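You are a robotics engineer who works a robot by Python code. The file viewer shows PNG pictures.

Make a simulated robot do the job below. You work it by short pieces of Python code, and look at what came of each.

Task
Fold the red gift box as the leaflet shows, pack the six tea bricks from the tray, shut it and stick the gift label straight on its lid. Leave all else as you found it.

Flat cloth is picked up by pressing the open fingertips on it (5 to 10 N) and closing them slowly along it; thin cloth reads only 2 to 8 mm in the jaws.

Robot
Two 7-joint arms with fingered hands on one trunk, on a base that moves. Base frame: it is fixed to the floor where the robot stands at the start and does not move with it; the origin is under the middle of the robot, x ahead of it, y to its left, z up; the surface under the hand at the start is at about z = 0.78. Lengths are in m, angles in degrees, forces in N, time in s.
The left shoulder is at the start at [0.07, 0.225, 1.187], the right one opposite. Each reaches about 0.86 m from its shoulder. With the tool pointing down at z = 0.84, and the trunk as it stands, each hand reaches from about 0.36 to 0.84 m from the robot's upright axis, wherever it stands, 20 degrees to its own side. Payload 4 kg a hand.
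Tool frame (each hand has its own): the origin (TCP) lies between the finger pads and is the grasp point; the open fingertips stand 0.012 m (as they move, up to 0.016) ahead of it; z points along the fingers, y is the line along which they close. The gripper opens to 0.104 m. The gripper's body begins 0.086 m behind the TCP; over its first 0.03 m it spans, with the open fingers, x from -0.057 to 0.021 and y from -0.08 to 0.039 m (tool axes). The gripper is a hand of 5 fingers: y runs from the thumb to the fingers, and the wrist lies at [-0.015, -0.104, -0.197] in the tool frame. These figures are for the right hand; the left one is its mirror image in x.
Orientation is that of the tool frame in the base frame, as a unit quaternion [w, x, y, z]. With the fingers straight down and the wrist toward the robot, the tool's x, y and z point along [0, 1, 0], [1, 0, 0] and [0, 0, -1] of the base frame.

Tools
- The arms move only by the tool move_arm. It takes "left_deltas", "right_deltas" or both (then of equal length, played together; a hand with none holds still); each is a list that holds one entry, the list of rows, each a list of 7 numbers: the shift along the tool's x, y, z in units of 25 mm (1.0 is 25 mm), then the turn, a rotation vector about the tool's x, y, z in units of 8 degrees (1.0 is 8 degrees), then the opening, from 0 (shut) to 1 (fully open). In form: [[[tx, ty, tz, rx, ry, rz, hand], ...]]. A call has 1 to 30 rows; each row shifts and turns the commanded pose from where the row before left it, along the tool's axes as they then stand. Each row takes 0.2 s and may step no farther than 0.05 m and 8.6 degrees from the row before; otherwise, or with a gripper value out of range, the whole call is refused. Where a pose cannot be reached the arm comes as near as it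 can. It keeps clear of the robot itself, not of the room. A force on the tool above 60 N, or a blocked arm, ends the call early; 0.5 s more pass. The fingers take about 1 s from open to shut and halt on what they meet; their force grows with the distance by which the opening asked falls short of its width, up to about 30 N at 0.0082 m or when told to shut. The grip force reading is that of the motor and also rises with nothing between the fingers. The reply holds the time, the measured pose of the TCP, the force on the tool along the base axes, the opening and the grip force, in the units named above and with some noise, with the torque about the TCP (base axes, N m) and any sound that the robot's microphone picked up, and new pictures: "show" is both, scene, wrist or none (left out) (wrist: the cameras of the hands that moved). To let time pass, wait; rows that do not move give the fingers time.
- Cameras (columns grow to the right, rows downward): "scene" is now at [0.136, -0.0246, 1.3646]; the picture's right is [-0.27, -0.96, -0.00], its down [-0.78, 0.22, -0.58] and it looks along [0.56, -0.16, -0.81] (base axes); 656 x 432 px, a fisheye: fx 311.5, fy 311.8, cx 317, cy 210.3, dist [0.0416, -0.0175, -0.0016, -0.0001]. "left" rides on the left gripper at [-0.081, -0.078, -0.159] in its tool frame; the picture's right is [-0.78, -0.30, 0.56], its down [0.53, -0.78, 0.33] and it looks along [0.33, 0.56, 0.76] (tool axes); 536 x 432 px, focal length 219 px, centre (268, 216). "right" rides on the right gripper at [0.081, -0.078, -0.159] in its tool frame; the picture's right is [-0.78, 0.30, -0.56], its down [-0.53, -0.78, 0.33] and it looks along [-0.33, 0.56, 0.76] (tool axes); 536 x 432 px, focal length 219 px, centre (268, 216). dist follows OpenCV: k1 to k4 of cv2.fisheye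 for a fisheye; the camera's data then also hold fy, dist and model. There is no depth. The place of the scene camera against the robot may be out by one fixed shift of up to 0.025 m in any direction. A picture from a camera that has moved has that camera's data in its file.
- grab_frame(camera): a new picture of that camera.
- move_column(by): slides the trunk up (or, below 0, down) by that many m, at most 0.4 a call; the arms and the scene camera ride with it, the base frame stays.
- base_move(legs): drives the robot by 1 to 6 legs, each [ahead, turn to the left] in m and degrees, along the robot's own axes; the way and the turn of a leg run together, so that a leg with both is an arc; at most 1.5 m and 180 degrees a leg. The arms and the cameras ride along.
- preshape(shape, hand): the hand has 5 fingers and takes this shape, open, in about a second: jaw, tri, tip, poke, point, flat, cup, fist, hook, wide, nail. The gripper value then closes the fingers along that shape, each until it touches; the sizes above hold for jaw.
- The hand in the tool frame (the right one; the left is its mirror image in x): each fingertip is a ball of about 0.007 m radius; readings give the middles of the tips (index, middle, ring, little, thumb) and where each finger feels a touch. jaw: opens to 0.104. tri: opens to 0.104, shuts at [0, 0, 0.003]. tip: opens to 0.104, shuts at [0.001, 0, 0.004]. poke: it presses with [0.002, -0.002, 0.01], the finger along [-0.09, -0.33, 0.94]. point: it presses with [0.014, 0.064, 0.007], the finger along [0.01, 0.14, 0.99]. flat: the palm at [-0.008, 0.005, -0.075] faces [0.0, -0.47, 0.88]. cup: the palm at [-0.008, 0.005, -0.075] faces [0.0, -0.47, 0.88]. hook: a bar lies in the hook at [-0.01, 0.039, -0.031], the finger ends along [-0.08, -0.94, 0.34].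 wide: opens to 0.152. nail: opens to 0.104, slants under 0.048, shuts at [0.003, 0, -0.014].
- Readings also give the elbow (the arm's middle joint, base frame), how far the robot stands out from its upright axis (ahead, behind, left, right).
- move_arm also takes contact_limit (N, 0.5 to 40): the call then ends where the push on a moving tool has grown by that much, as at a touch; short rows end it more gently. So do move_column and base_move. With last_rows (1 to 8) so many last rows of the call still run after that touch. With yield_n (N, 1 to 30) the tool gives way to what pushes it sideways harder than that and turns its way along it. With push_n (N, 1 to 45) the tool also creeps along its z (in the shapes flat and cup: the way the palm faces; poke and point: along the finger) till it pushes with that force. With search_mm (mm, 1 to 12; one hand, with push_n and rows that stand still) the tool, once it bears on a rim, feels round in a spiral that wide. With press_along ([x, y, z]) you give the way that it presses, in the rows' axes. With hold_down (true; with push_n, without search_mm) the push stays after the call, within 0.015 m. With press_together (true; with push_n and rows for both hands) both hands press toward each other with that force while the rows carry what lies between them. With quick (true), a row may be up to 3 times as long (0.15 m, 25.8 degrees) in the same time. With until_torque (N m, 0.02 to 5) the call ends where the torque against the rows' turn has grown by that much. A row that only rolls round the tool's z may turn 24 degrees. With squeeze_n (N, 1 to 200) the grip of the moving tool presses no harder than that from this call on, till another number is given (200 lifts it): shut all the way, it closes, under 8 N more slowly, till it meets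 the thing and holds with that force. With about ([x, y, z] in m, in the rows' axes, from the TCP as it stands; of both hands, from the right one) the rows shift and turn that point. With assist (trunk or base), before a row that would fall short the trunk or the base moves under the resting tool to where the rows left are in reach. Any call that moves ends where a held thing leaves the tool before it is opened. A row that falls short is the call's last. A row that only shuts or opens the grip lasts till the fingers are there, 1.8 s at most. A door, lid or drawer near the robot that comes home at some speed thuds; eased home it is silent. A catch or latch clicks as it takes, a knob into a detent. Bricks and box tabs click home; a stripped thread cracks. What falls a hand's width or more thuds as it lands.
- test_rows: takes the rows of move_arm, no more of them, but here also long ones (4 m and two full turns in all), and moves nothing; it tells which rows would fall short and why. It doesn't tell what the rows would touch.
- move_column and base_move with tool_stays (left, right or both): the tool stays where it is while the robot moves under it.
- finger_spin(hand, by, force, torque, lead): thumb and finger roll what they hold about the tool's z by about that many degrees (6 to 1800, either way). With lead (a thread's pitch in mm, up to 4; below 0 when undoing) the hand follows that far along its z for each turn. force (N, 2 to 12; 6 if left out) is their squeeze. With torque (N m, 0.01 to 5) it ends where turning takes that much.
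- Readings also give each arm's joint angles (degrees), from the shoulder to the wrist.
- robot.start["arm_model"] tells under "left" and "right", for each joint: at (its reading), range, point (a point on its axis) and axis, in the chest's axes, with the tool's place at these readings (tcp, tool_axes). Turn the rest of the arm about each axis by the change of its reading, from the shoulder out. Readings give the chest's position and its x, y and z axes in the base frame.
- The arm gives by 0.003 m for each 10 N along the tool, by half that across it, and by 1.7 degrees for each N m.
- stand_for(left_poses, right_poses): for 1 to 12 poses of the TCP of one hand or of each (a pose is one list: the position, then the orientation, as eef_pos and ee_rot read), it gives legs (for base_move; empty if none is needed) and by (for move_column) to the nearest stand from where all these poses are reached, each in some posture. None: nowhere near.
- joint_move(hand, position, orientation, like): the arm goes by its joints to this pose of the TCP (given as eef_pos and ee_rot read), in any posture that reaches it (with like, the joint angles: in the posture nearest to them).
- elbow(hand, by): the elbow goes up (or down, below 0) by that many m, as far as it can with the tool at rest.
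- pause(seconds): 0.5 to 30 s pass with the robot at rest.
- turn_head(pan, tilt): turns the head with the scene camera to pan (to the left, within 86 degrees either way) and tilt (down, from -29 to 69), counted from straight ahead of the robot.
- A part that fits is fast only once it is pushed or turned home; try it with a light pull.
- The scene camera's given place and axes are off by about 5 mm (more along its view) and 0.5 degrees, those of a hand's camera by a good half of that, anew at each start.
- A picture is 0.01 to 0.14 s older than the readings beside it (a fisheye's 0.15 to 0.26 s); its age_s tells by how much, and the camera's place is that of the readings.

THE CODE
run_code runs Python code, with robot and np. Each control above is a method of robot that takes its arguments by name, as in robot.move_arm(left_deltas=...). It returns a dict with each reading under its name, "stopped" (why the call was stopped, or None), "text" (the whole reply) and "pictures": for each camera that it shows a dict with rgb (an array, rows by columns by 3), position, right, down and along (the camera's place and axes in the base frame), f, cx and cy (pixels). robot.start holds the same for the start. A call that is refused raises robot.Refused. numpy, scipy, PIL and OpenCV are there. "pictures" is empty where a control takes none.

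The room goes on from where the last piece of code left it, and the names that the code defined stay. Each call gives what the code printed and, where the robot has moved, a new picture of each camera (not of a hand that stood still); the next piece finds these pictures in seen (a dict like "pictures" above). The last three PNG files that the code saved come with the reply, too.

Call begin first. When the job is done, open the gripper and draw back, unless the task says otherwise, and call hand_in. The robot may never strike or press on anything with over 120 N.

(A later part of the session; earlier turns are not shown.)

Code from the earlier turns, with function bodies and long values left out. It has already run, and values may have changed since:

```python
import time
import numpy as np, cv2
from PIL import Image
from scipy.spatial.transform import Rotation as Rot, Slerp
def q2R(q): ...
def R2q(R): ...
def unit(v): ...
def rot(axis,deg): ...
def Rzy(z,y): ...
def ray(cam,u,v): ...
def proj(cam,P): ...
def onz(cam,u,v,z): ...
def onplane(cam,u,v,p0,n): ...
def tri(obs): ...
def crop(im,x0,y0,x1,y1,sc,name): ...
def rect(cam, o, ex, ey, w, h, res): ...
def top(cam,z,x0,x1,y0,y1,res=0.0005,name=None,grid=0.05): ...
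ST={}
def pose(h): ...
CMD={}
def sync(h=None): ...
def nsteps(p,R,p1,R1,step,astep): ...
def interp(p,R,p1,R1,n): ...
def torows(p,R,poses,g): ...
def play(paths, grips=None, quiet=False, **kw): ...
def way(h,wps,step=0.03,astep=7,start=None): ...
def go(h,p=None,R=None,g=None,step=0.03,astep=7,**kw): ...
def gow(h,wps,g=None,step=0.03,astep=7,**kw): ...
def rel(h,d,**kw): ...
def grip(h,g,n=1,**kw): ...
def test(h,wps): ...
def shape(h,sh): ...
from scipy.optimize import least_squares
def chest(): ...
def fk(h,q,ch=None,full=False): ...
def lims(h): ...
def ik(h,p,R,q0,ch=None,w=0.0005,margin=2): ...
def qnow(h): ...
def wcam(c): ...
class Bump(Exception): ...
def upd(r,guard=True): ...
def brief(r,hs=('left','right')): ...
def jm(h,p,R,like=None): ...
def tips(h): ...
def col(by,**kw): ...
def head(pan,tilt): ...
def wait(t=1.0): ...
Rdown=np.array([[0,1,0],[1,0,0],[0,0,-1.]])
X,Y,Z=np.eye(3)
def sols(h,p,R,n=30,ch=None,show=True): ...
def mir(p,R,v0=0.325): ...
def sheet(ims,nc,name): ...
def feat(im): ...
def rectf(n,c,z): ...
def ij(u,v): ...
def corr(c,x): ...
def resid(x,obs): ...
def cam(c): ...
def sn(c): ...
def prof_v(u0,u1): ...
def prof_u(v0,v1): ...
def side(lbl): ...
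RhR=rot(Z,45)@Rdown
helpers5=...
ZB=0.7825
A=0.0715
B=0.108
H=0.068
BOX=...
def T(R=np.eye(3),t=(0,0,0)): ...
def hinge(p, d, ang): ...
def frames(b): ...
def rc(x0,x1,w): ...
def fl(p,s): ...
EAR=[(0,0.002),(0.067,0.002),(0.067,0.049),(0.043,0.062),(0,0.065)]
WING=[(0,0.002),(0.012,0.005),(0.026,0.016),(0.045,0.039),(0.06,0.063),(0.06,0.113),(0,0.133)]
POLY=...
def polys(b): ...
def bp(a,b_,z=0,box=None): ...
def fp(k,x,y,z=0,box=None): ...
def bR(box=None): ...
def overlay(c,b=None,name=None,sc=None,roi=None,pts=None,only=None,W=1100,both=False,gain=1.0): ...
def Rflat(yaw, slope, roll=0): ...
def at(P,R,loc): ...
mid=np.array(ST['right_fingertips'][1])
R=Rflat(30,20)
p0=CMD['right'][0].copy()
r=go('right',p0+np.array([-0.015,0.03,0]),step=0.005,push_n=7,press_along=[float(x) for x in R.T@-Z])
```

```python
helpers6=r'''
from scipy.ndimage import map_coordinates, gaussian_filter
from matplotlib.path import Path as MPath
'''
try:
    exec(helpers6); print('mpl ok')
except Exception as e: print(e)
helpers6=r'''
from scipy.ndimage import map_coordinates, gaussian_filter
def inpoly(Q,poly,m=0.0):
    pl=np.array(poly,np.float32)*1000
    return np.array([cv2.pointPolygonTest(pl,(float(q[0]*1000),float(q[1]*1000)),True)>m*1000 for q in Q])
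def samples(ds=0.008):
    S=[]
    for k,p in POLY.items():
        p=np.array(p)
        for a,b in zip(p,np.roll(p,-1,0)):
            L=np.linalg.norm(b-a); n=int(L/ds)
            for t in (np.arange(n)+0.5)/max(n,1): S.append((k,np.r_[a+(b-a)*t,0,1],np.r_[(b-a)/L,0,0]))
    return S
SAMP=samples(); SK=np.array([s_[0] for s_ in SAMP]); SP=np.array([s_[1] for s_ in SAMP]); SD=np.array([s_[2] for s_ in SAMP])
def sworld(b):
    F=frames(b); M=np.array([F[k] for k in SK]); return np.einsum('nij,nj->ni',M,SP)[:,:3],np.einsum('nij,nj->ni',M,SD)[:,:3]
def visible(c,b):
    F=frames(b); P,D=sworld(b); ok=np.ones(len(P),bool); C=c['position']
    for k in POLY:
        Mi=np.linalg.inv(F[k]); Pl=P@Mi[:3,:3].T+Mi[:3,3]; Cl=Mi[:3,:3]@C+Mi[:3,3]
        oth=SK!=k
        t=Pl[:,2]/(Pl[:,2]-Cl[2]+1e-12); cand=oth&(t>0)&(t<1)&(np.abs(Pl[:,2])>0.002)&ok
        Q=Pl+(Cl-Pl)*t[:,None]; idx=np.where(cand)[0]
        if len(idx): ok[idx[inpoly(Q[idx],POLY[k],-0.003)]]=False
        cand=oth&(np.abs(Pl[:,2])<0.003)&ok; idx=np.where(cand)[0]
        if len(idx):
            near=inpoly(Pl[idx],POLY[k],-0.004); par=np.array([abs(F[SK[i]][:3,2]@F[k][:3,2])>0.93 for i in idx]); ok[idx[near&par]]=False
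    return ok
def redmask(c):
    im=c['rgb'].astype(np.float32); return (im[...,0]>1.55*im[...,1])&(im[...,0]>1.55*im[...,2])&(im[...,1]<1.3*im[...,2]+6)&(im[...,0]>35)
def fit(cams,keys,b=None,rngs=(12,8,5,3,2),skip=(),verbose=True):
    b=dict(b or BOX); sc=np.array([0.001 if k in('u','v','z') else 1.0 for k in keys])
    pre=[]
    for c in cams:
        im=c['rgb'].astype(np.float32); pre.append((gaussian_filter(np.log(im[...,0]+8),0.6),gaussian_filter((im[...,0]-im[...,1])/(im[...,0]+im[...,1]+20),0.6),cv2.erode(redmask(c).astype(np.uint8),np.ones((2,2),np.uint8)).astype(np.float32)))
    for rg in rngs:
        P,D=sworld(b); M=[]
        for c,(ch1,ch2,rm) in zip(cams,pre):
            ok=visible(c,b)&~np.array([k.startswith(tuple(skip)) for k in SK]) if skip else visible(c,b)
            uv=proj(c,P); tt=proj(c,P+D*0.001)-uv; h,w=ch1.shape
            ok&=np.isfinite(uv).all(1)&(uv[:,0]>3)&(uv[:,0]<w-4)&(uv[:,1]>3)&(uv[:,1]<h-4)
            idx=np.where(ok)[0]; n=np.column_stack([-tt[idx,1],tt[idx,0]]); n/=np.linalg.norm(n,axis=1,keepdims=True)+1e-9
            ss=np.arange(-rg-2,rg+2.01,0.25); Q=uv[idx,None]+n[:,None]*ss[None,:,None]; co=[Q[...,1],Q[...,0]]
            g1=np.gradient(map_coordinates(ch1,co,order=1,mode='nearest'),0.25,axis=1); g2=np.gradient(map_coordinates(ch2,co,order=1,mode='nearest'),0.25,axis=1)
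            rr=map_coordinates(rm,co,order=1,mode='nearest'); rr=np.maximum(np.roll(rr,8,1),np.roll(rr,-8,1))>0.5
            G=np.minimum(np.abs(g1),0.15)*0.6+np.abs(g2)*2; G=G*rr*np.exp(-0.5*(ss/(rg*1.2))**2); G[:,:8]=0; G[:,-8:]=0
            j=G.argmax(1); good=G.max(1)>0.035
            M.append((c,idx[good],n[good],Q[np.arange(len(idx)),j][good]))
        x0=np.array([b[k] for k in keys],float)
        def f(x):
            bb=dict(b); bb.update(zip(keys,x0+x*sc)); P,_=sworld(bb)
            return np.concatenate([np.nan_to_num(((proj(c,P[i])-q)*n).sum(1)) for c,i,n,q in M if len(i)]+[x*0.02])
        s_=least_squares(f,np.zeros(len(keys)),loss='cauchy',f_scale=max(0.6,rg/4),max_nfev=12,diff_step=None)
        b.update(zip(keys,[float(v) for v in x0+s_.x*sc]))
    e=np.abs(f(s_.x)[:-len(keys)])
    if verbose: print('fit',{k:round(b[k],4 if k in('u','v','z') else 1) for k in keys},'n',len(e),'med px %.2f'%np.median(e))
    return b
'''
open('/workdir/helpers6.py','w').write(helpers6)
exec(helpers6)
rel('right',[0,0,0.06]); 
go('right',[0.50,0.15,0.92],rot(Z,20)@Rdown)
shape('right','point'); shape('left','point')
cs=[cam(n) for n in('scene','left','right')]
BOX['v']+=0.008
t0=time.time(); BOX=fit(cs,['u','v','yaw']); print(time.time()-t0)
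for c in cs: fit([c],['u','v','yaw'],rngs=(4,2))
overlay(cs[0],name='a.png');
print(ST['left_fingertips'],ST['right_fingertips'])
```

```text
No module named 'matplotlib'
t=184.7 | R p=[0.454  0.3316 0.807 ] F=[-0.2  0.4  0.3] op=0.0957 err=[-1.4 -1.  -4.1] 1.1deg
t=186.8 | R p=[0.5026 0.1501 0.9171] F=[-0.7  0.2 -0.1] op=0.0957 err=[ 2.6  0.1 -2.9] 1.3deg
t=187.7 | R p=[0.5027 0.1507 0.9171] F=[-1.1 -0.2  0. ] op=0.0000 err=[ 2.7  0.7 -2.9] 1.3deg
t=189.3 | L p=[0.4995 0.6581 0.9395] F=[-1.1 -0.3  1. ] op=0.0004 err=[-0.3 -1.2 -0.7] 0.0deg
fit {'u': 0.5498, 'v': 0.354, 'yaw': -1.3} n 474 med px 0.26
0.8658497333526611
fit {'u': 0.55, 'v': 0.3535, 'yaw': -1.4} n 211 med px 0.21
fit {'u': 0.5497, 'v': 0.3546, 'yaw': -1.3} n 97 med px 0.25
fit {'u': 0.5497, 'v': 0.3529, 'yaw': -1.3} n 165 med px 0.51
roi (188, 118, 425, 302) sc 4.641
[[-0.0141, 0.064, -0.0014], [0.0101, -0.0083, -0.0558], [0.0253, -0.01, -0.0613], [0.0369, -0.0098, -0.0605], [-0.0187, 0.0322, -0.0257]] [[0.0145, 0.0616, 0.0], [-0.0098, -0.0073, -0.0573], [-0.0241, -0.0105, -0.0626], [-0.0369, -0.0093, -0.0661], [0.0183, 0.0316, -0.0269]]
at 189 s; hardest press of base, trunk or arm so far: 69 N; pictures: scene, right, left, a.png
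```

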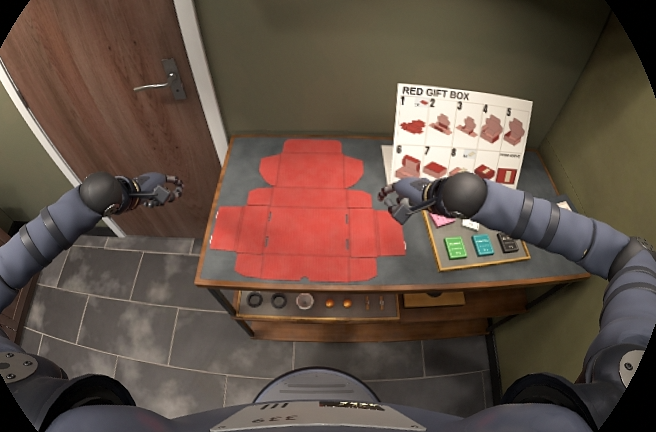

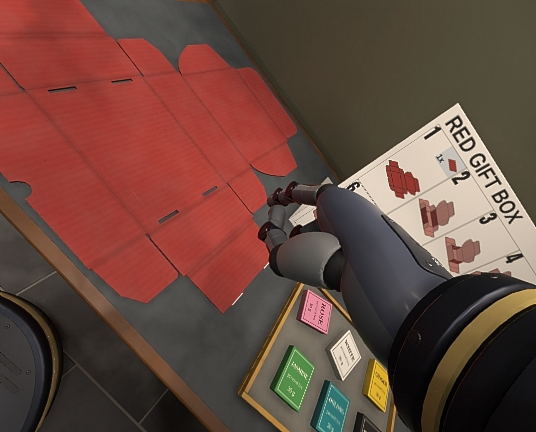

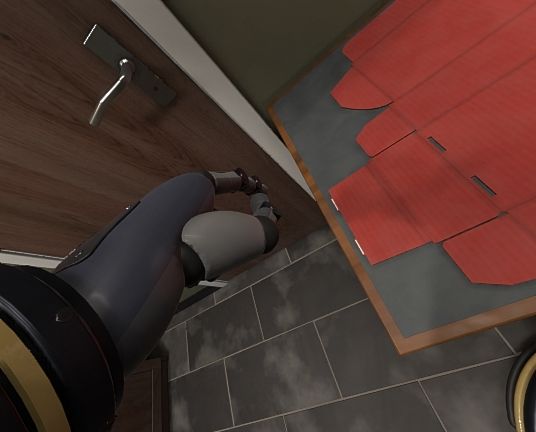

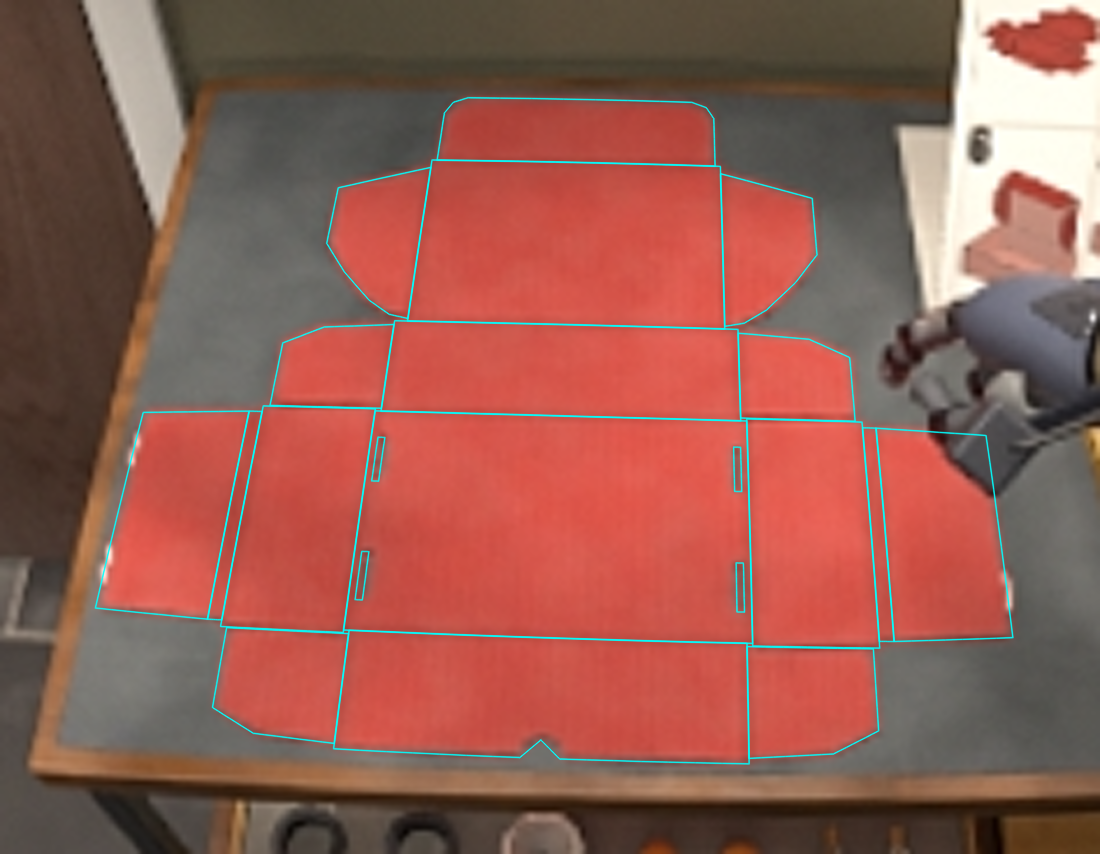

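```python
def idx(h): return np.array(ST[h+'_fingertips'][0])
def go2(L=None,R=None,step=0.03,astep=7,grips=None,**kw):
    # both hands, waypoints lists, same number of rows for each leg
    L=L if isinstance(L,list) else [L]; R=R if isinstance(R,list) else [R]
    pl,pr=CMD['left'],CMD['right']; PL=[];PR=[]
    for a,b in zip(L,R):
        a=a or pl; b=b or pr
        n=max(nsteps(*pl,*a,step,astep),nsteps(*pr,*b,step,astep))
        PL+=interp(*pl,*a,n); PR+=interp(*pr,*b,n); pl,pr=a,b
    return play({'left':PL,'right':PR},grips,**kw)
def sh_(h,d): return (CMD[h][0]+np.array(d,float),CMD[h][1])
RL=rot(Z,-15)@Rdown; RR=rot(Z,25)@Rdown
PLt=bp(0.083,0.205,0.012); PRt=bp(0.083,-0.190,0.012)
go2([at(PLt+[0,0,0.06],RL,idx('left')),at(PLt,RL,idx('left'))],[at(PRt+[0,0,0.06],RR,idx('right')),at(PRt,RR,idx('right'))])
print(tips('left')[0],PLt,tips('right')[0],PRt)
r=play({'left':[CMD['left']]*12,'right':[CMD['right']]*12},push_n=2,press_along=[0,0,1])
print(tips('left')[0],tips('right')[0])
r=go2(sh_('left',[-0.03,0,0]),sh_('right',[-0.03,0,0]),step=0.004,push_n=2,press_along=[0,0,1])
print(tips('left')[0],tips('right')[0])
BOX['u']-=0.02
cs=[cam(n) for n in('scene','left','right')]
BOX=fit(cs,['u','v','yaw']); overlay(cs[0],name='a.png');
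```

```text
t=191.2 | L p=[0.5805 0.5885 0.7916] F=[ 0.9 -1.4 -0.5] op=0.0004 err=[ 1.2  1.3 -1.5] 0.3deg | R p=[0.5782 0.1239 0.7894] F=[-0.6 -0.7  0.2] op=0.0000 err=[-0.4  1.  -5.1] 1.5deg
[0.6382 0.5585 0.7914] [0.6375 0.557  0.7945] [0.6275 0.1635 0.7879] [0.6283 0.1621 0.7945]
t=194.1 | L p=[0.5786 0.5885 0.7859] F=[0.1 0.7 2.1] op=0.0004 err=[-0.8  1.3 -7.2] 0.2deg | R p=[0.5783 0.1243 0.7862] F=[0.8 0.1 0.9] op=0.0962 err=[-0.3  1.3 -8.3] 1.2deg
   > left_touch: [[-0.0142, 0.0639, 0.0051], -, -, -, -]
   > right_touch: [[0.0142, 0.0628, 0.0049], -, -, -, -]
[0.6363 0.5587 0.7861] [0.6286 0.1641 0.7846]
t=196.2 | L p=[0.55   0.5889 0.7853] F=[-0.4 -0.1  2.4] op=0.0960 err=[ 1.4  0.4 -0.6] 0.0deg | R p=[0.5482 0.1232 0.7871] F=[ 0.8 -0.8  2.8] op=0.0002 err=[-0.1 -1.1  0.9] 0.1deg
   > left_touch: [[-0.0147, 0.0633, 0.0043], -, -, -, -]
   > right_touch: [[0.0144, 0.0612, 0.0066], -, -, -, -]
[0.6065 0.5593 0.7854] [0.5983 0.1623 0.7851]
fit {'u': 0.5286, 'v': 0.3538, 'yaw': -1.0} n 368 med px 0.27
roi (186, 123, 426, 310) sc 4.583
at 196 s; hardest press of base, trunk or arm so far: 69 N; pictures: scene, right, left, a.png
```

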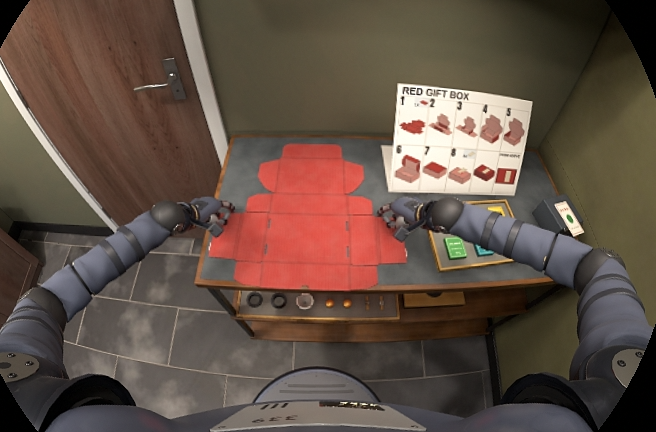

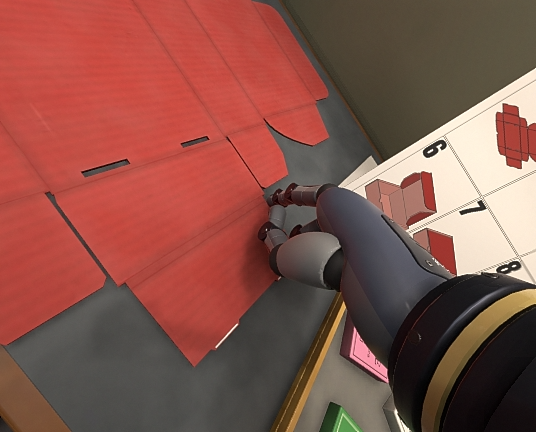

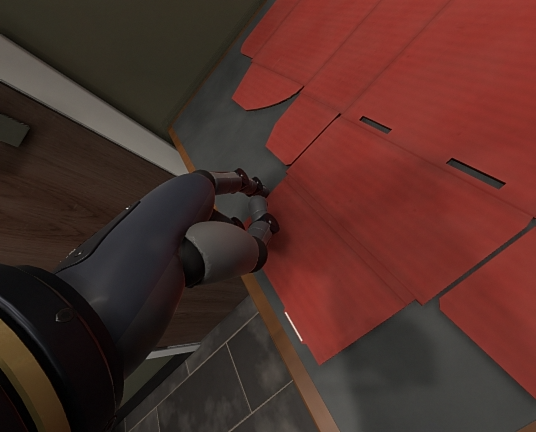

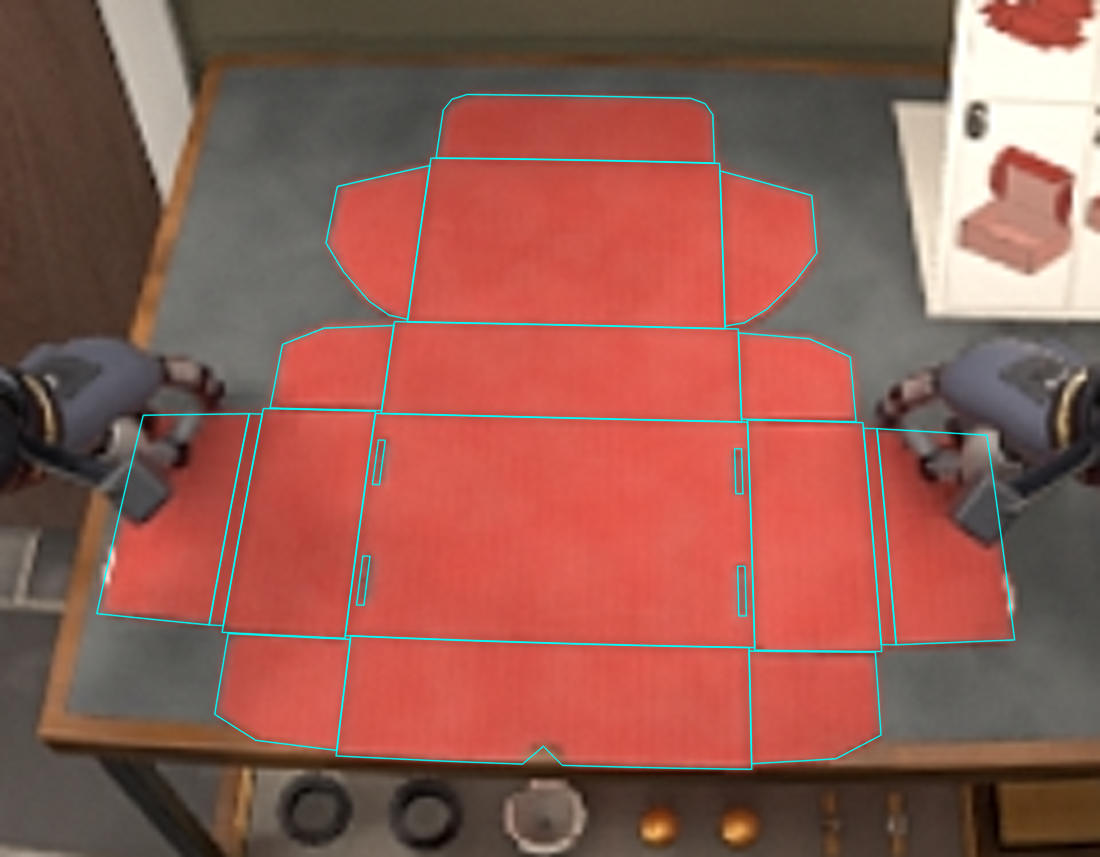

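```python
def fix(*hs,tol=0.0008):
    tg={h:CMD[h] for h in hs}; ps={}
    for h in hs:
        p,R=pose(h)
        if np.linalg.norm(p-tg[h][0])>tol or np.degrees(Rot.from_matrix(R.T@tg[h][1]).magnitude())>0.6:
            sync(h); ps[h]=way(h,[tg[h]])+[tg[h]]
    if ps: play(ps)
def look(keys=('u','v','yaw'),names=('scene','left','right'),show=('scene',),**kw):
    global BOX,CS
    CS={n:cam(n) for n in names}
    if keys: BOX=fit(list(CS.values()),list(keys),**kw)
    for n,f in zip(show,'abc'): overlay(CS[n] if n in CS else cam(n),name=f+'.png')
r=go2(sh_('left',[-0.035,0,0]),sh_('right',[-0.035,0,0]),step=0.004,push_n=2,press_along=[0,0,1])
BOX['u']-=0.035
rel('left',[0,0,0.06]); go('left',[0.52,0.72,0.93],rot(Z,-40)@Rdown); fix('left')
r=go('right',*sh_('right',[0.002,0.06,0]),step=0.004,push_n=2,press_along=[0,0,1]); print(tips('right')[0])
BOX['v']+=0.046
look()
```

```text
t=198.5 | L p=[0.5151 0.5883 0.7856] F=[ 0.9 -0.6  1.7] op=0.0960 err=[ 0.1 -0.5  0.3] 0.0deg | R p=[0.5124 0.1249 0.788 ] F=[ 0.  -0.8  3.9] op=0.0002 err=[-0.9  1.7  0.9] 0.1deg
   > left_touch: [[-0.0141, 0.0602, 0.0051], -, -, -, -]
   > right_touch: [[0.0145, 0.0615, 0.006], -, -, -, -]
t=199.4 | L p=[0.516  0.5891 0.8449] F=[-0.   0.8 -0.3] op=0.0960 err=[ 0.9  0.8 -0.7] 0.3deg
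   > right_touch: [[0.0136, 0.0621, 0.0064], -, -, -, -]
t=201.0 | L p=[0.5181 0.7216 0.9312] F=[-0.4 -0.6 -0.7] op=0.0960 err=[-1.9  1.6  1.2] 0.1deg
   > right_touch: [[0.0142, 0.0645, 0.0061], -, -, -, -]
t=201.7 | L p=[0.5222 0.7187 0.9272] F=[0.4 0.8 0.7] op=0.0960 err=[ 2.2 -1.3 -2.8] 0.2deg
   > right_touch: [[0.0133, 0.0628, 0.005], -, -, -, -]
t=205.4 | R p=[0.5153 0.1845 0.7872] F=[ 0.1 -0.9  2. ] op=0.0001 err=[ 1.  -0.4 -0.8] 0.1deg
   > right_touch: [[0.0143, 0.0635, 0.0052], -, -, -, -]
[0.5664 0.2235 0.7854]
fit {'u': 0.489, 'v': 0.4017, 'yaw': -0.5} n 441 med px 0.50
roi (166, 131, 409, 326) sc 4.527
at 205 s; hardest press of base, trunk or arm so far: 69 N; pictures: scene, right, left, a.png
```

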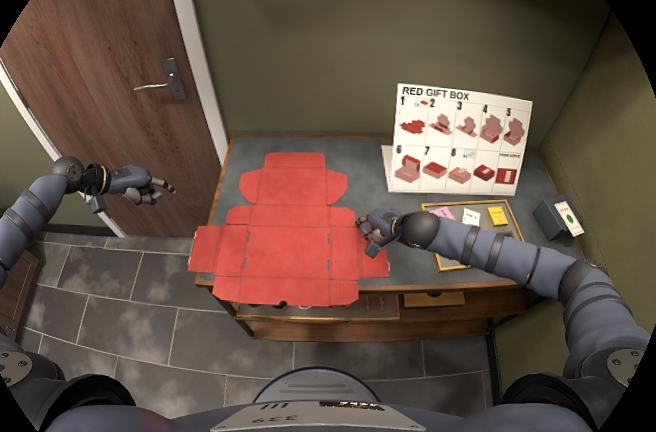

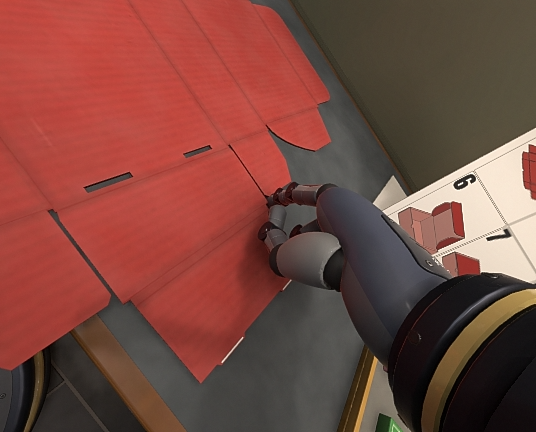

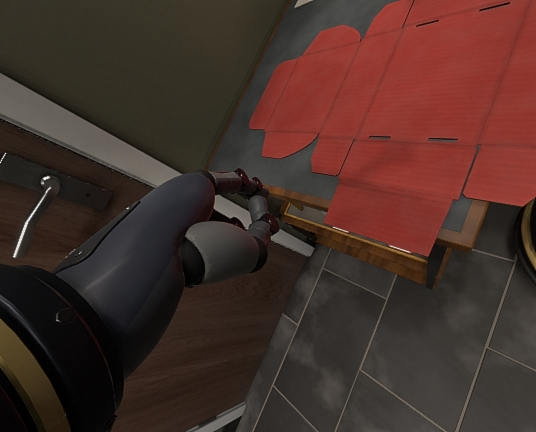

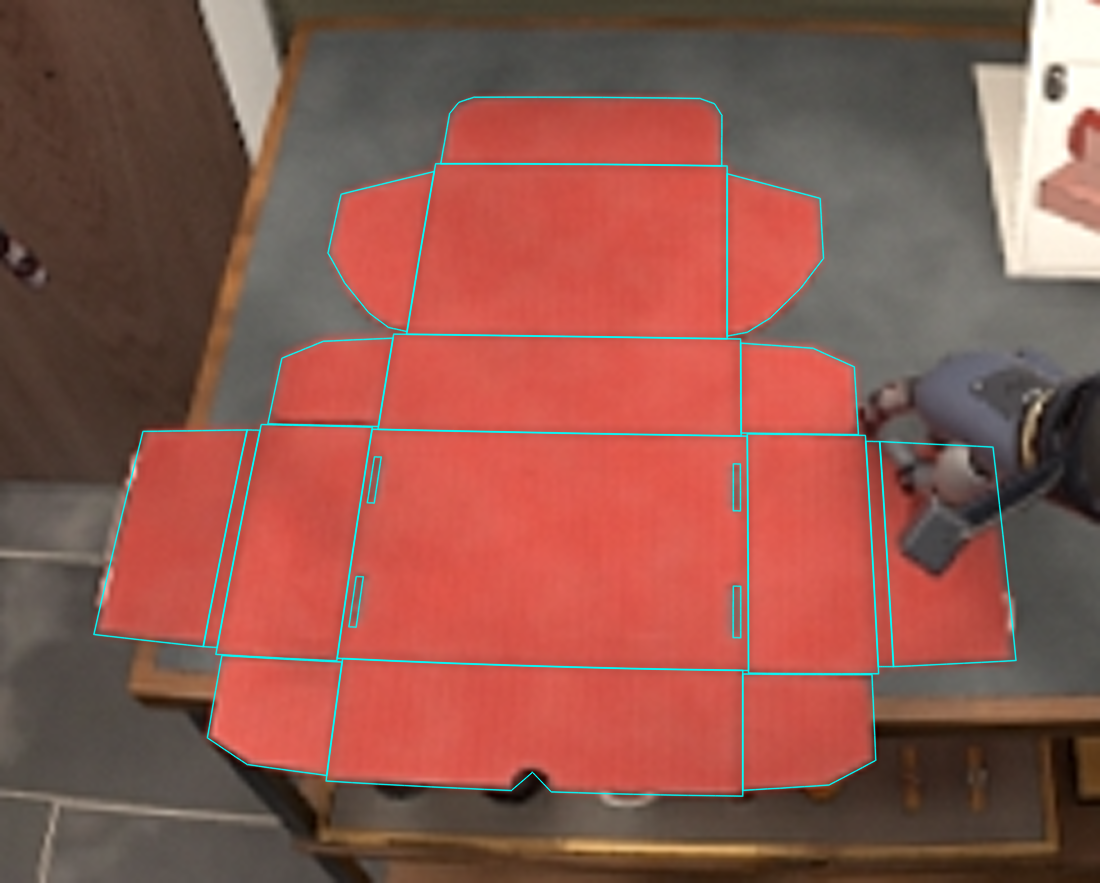

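```python
r=go('right',*sh_('right',[0.001,0.05,0]),step=0.004,push_n=2,press_along=[0,0,1]); BOX['v']+=0.05
look(show=())
if abs(BOX['yaw']+0.7)<4:
    r=go('right',*sh_('right',[0.001,0.05,0]),step=0.004,push_n=2,press_along=[0,0,1]); BOX['v']+=0.05
    look(keys=('u','v','yaw','sideL','front'),show=('scene','left'))
```

```text
t=208.4 | R p=[0.515  0.233  0.7853] F=[ 1.  -0.5  1.4] op=0.0961 err=[-1.3 -1.5 -1.9] 0.2deg
   > right_touch: [[0.0164, 0.0638, 0.0047], -, -, -, -]
fit {'u': 0.4873, 'v': 0.4505, 'yaw': 0.1} n 450 med px 0.50
t=211.4 | R p=[0.5167 0.2833 0.7855] F=[ 0.8 -0.1  1. ] op=0.0961 err=[0.8 0.3 0.2] 0.0deg
   > right_touch: [[0.0154, 0.0631, 0.004], -, -, -, -]
fit {'u': 0.4863, 'v': 0.4994, 'yaw': 0.6, 'sideL': 0.4, 'front': -7.3} n 441 med px 0.48
roi (132, 132, 369, 326) sc 4.641
roi (210, 0, 536, 362) sc 3.039
at 211 s; hardest press of base, trunk or arm so far: 69 N; pictures: scene, right, a.png, b.png
```

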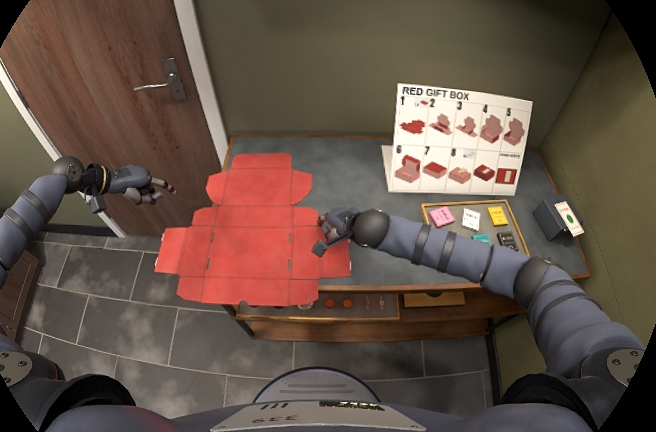

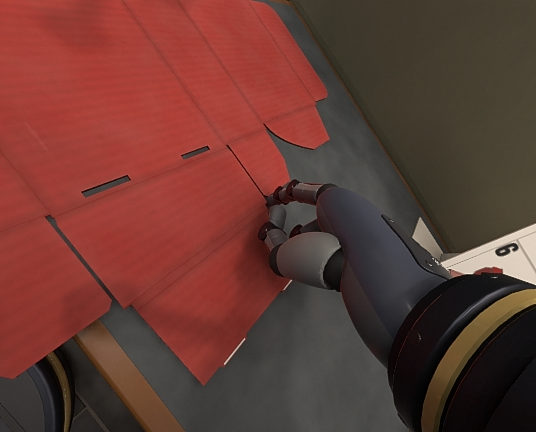

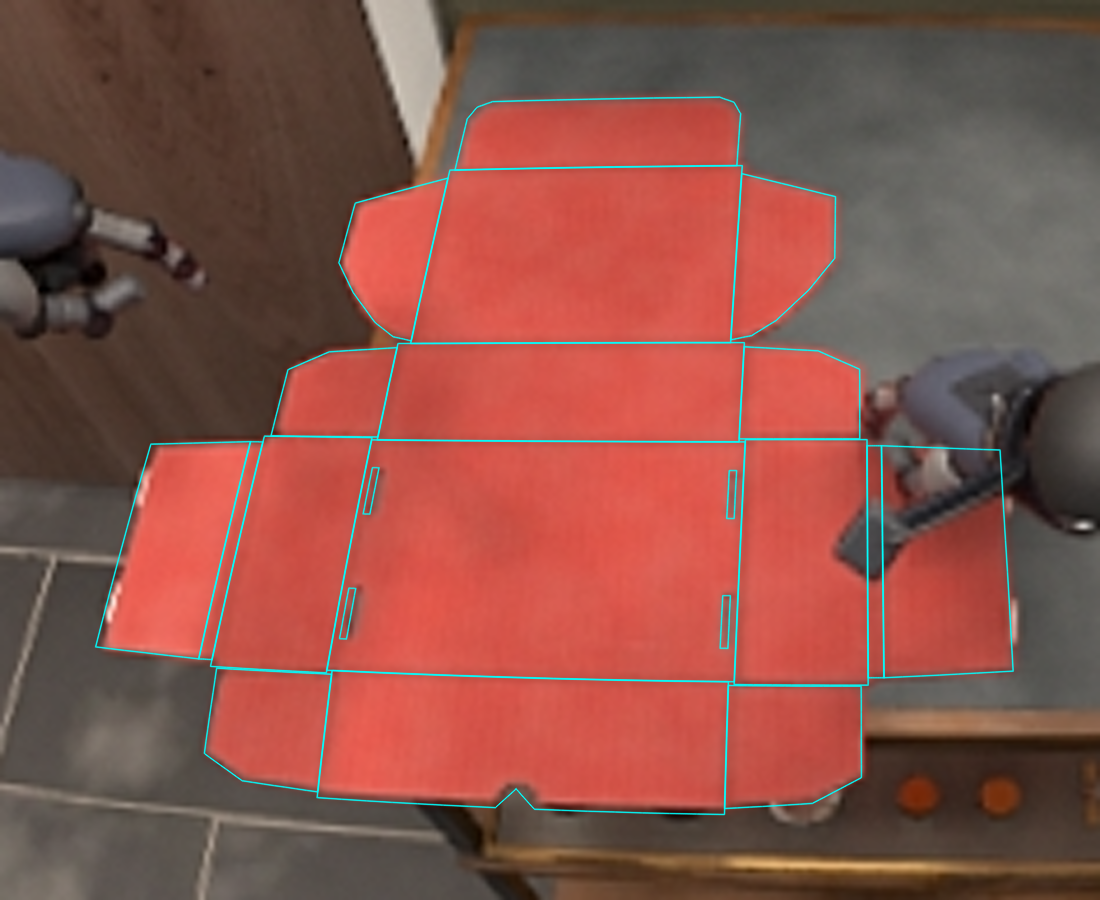

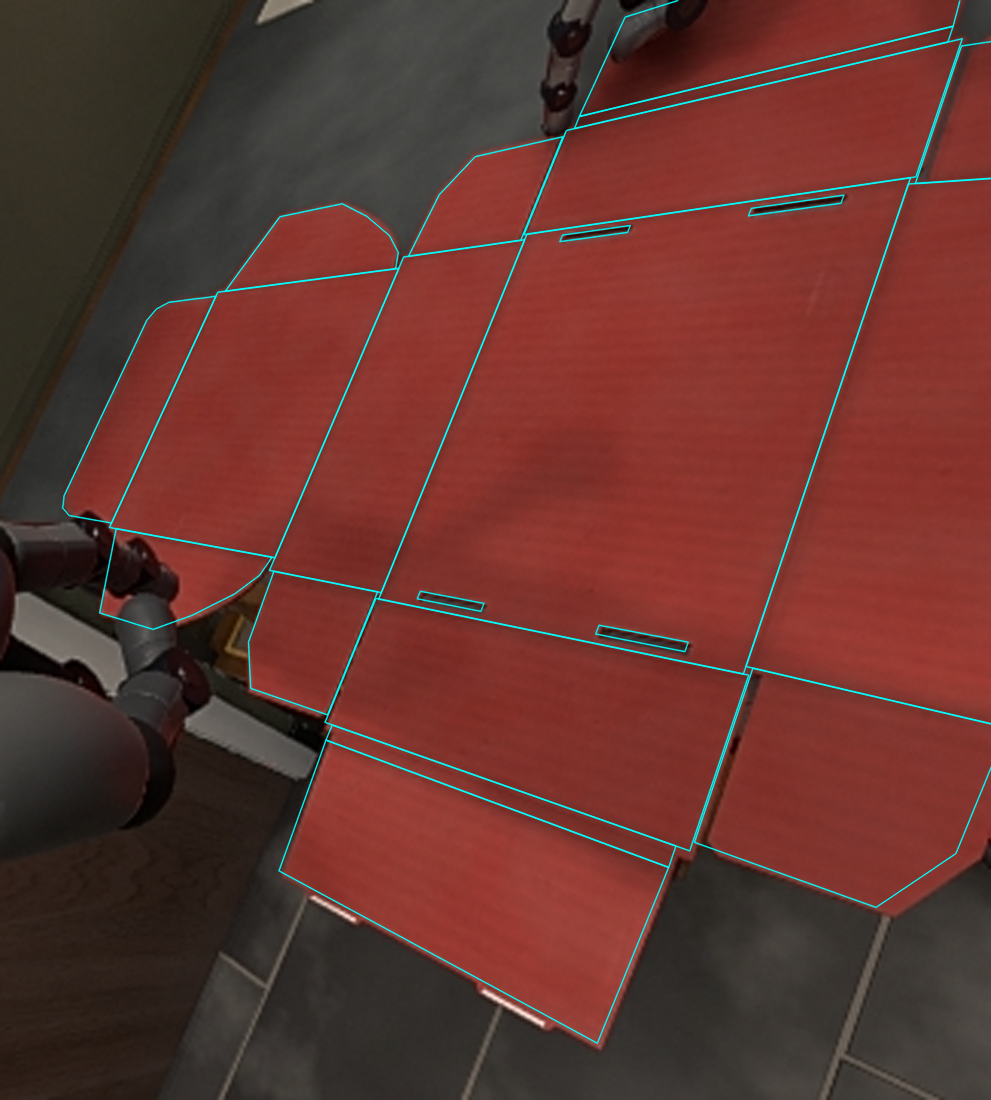

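```python
BOX['front']=0;BOX['innL']=-8
look(keys=('u','v','yaw','sideL','front','innL','earFL','earBL','wingL'),show=('scene','left'),rngs=(5,3,2))
crop(CS['left'],280,200,536,380,5,'c.png')
```

```text
fit {'u': 0.4862, 'v': 0.4994, 'yaw': 0.7, 'sideL': 1.6, 'front': -6.9, 'innL': -3.0, 'earFL': -0.8, 'earBL': 4.3, 'wingL': 2.4} n 437 med px 0.43
roi (132, 132, 369, 326) sc 4.641
roi (210, 0, 536, 362) sc 3.039
at 211 s; hardest press of base, trunk or arm so far: 69 N; pictures: a.png, b.png, c.png
```

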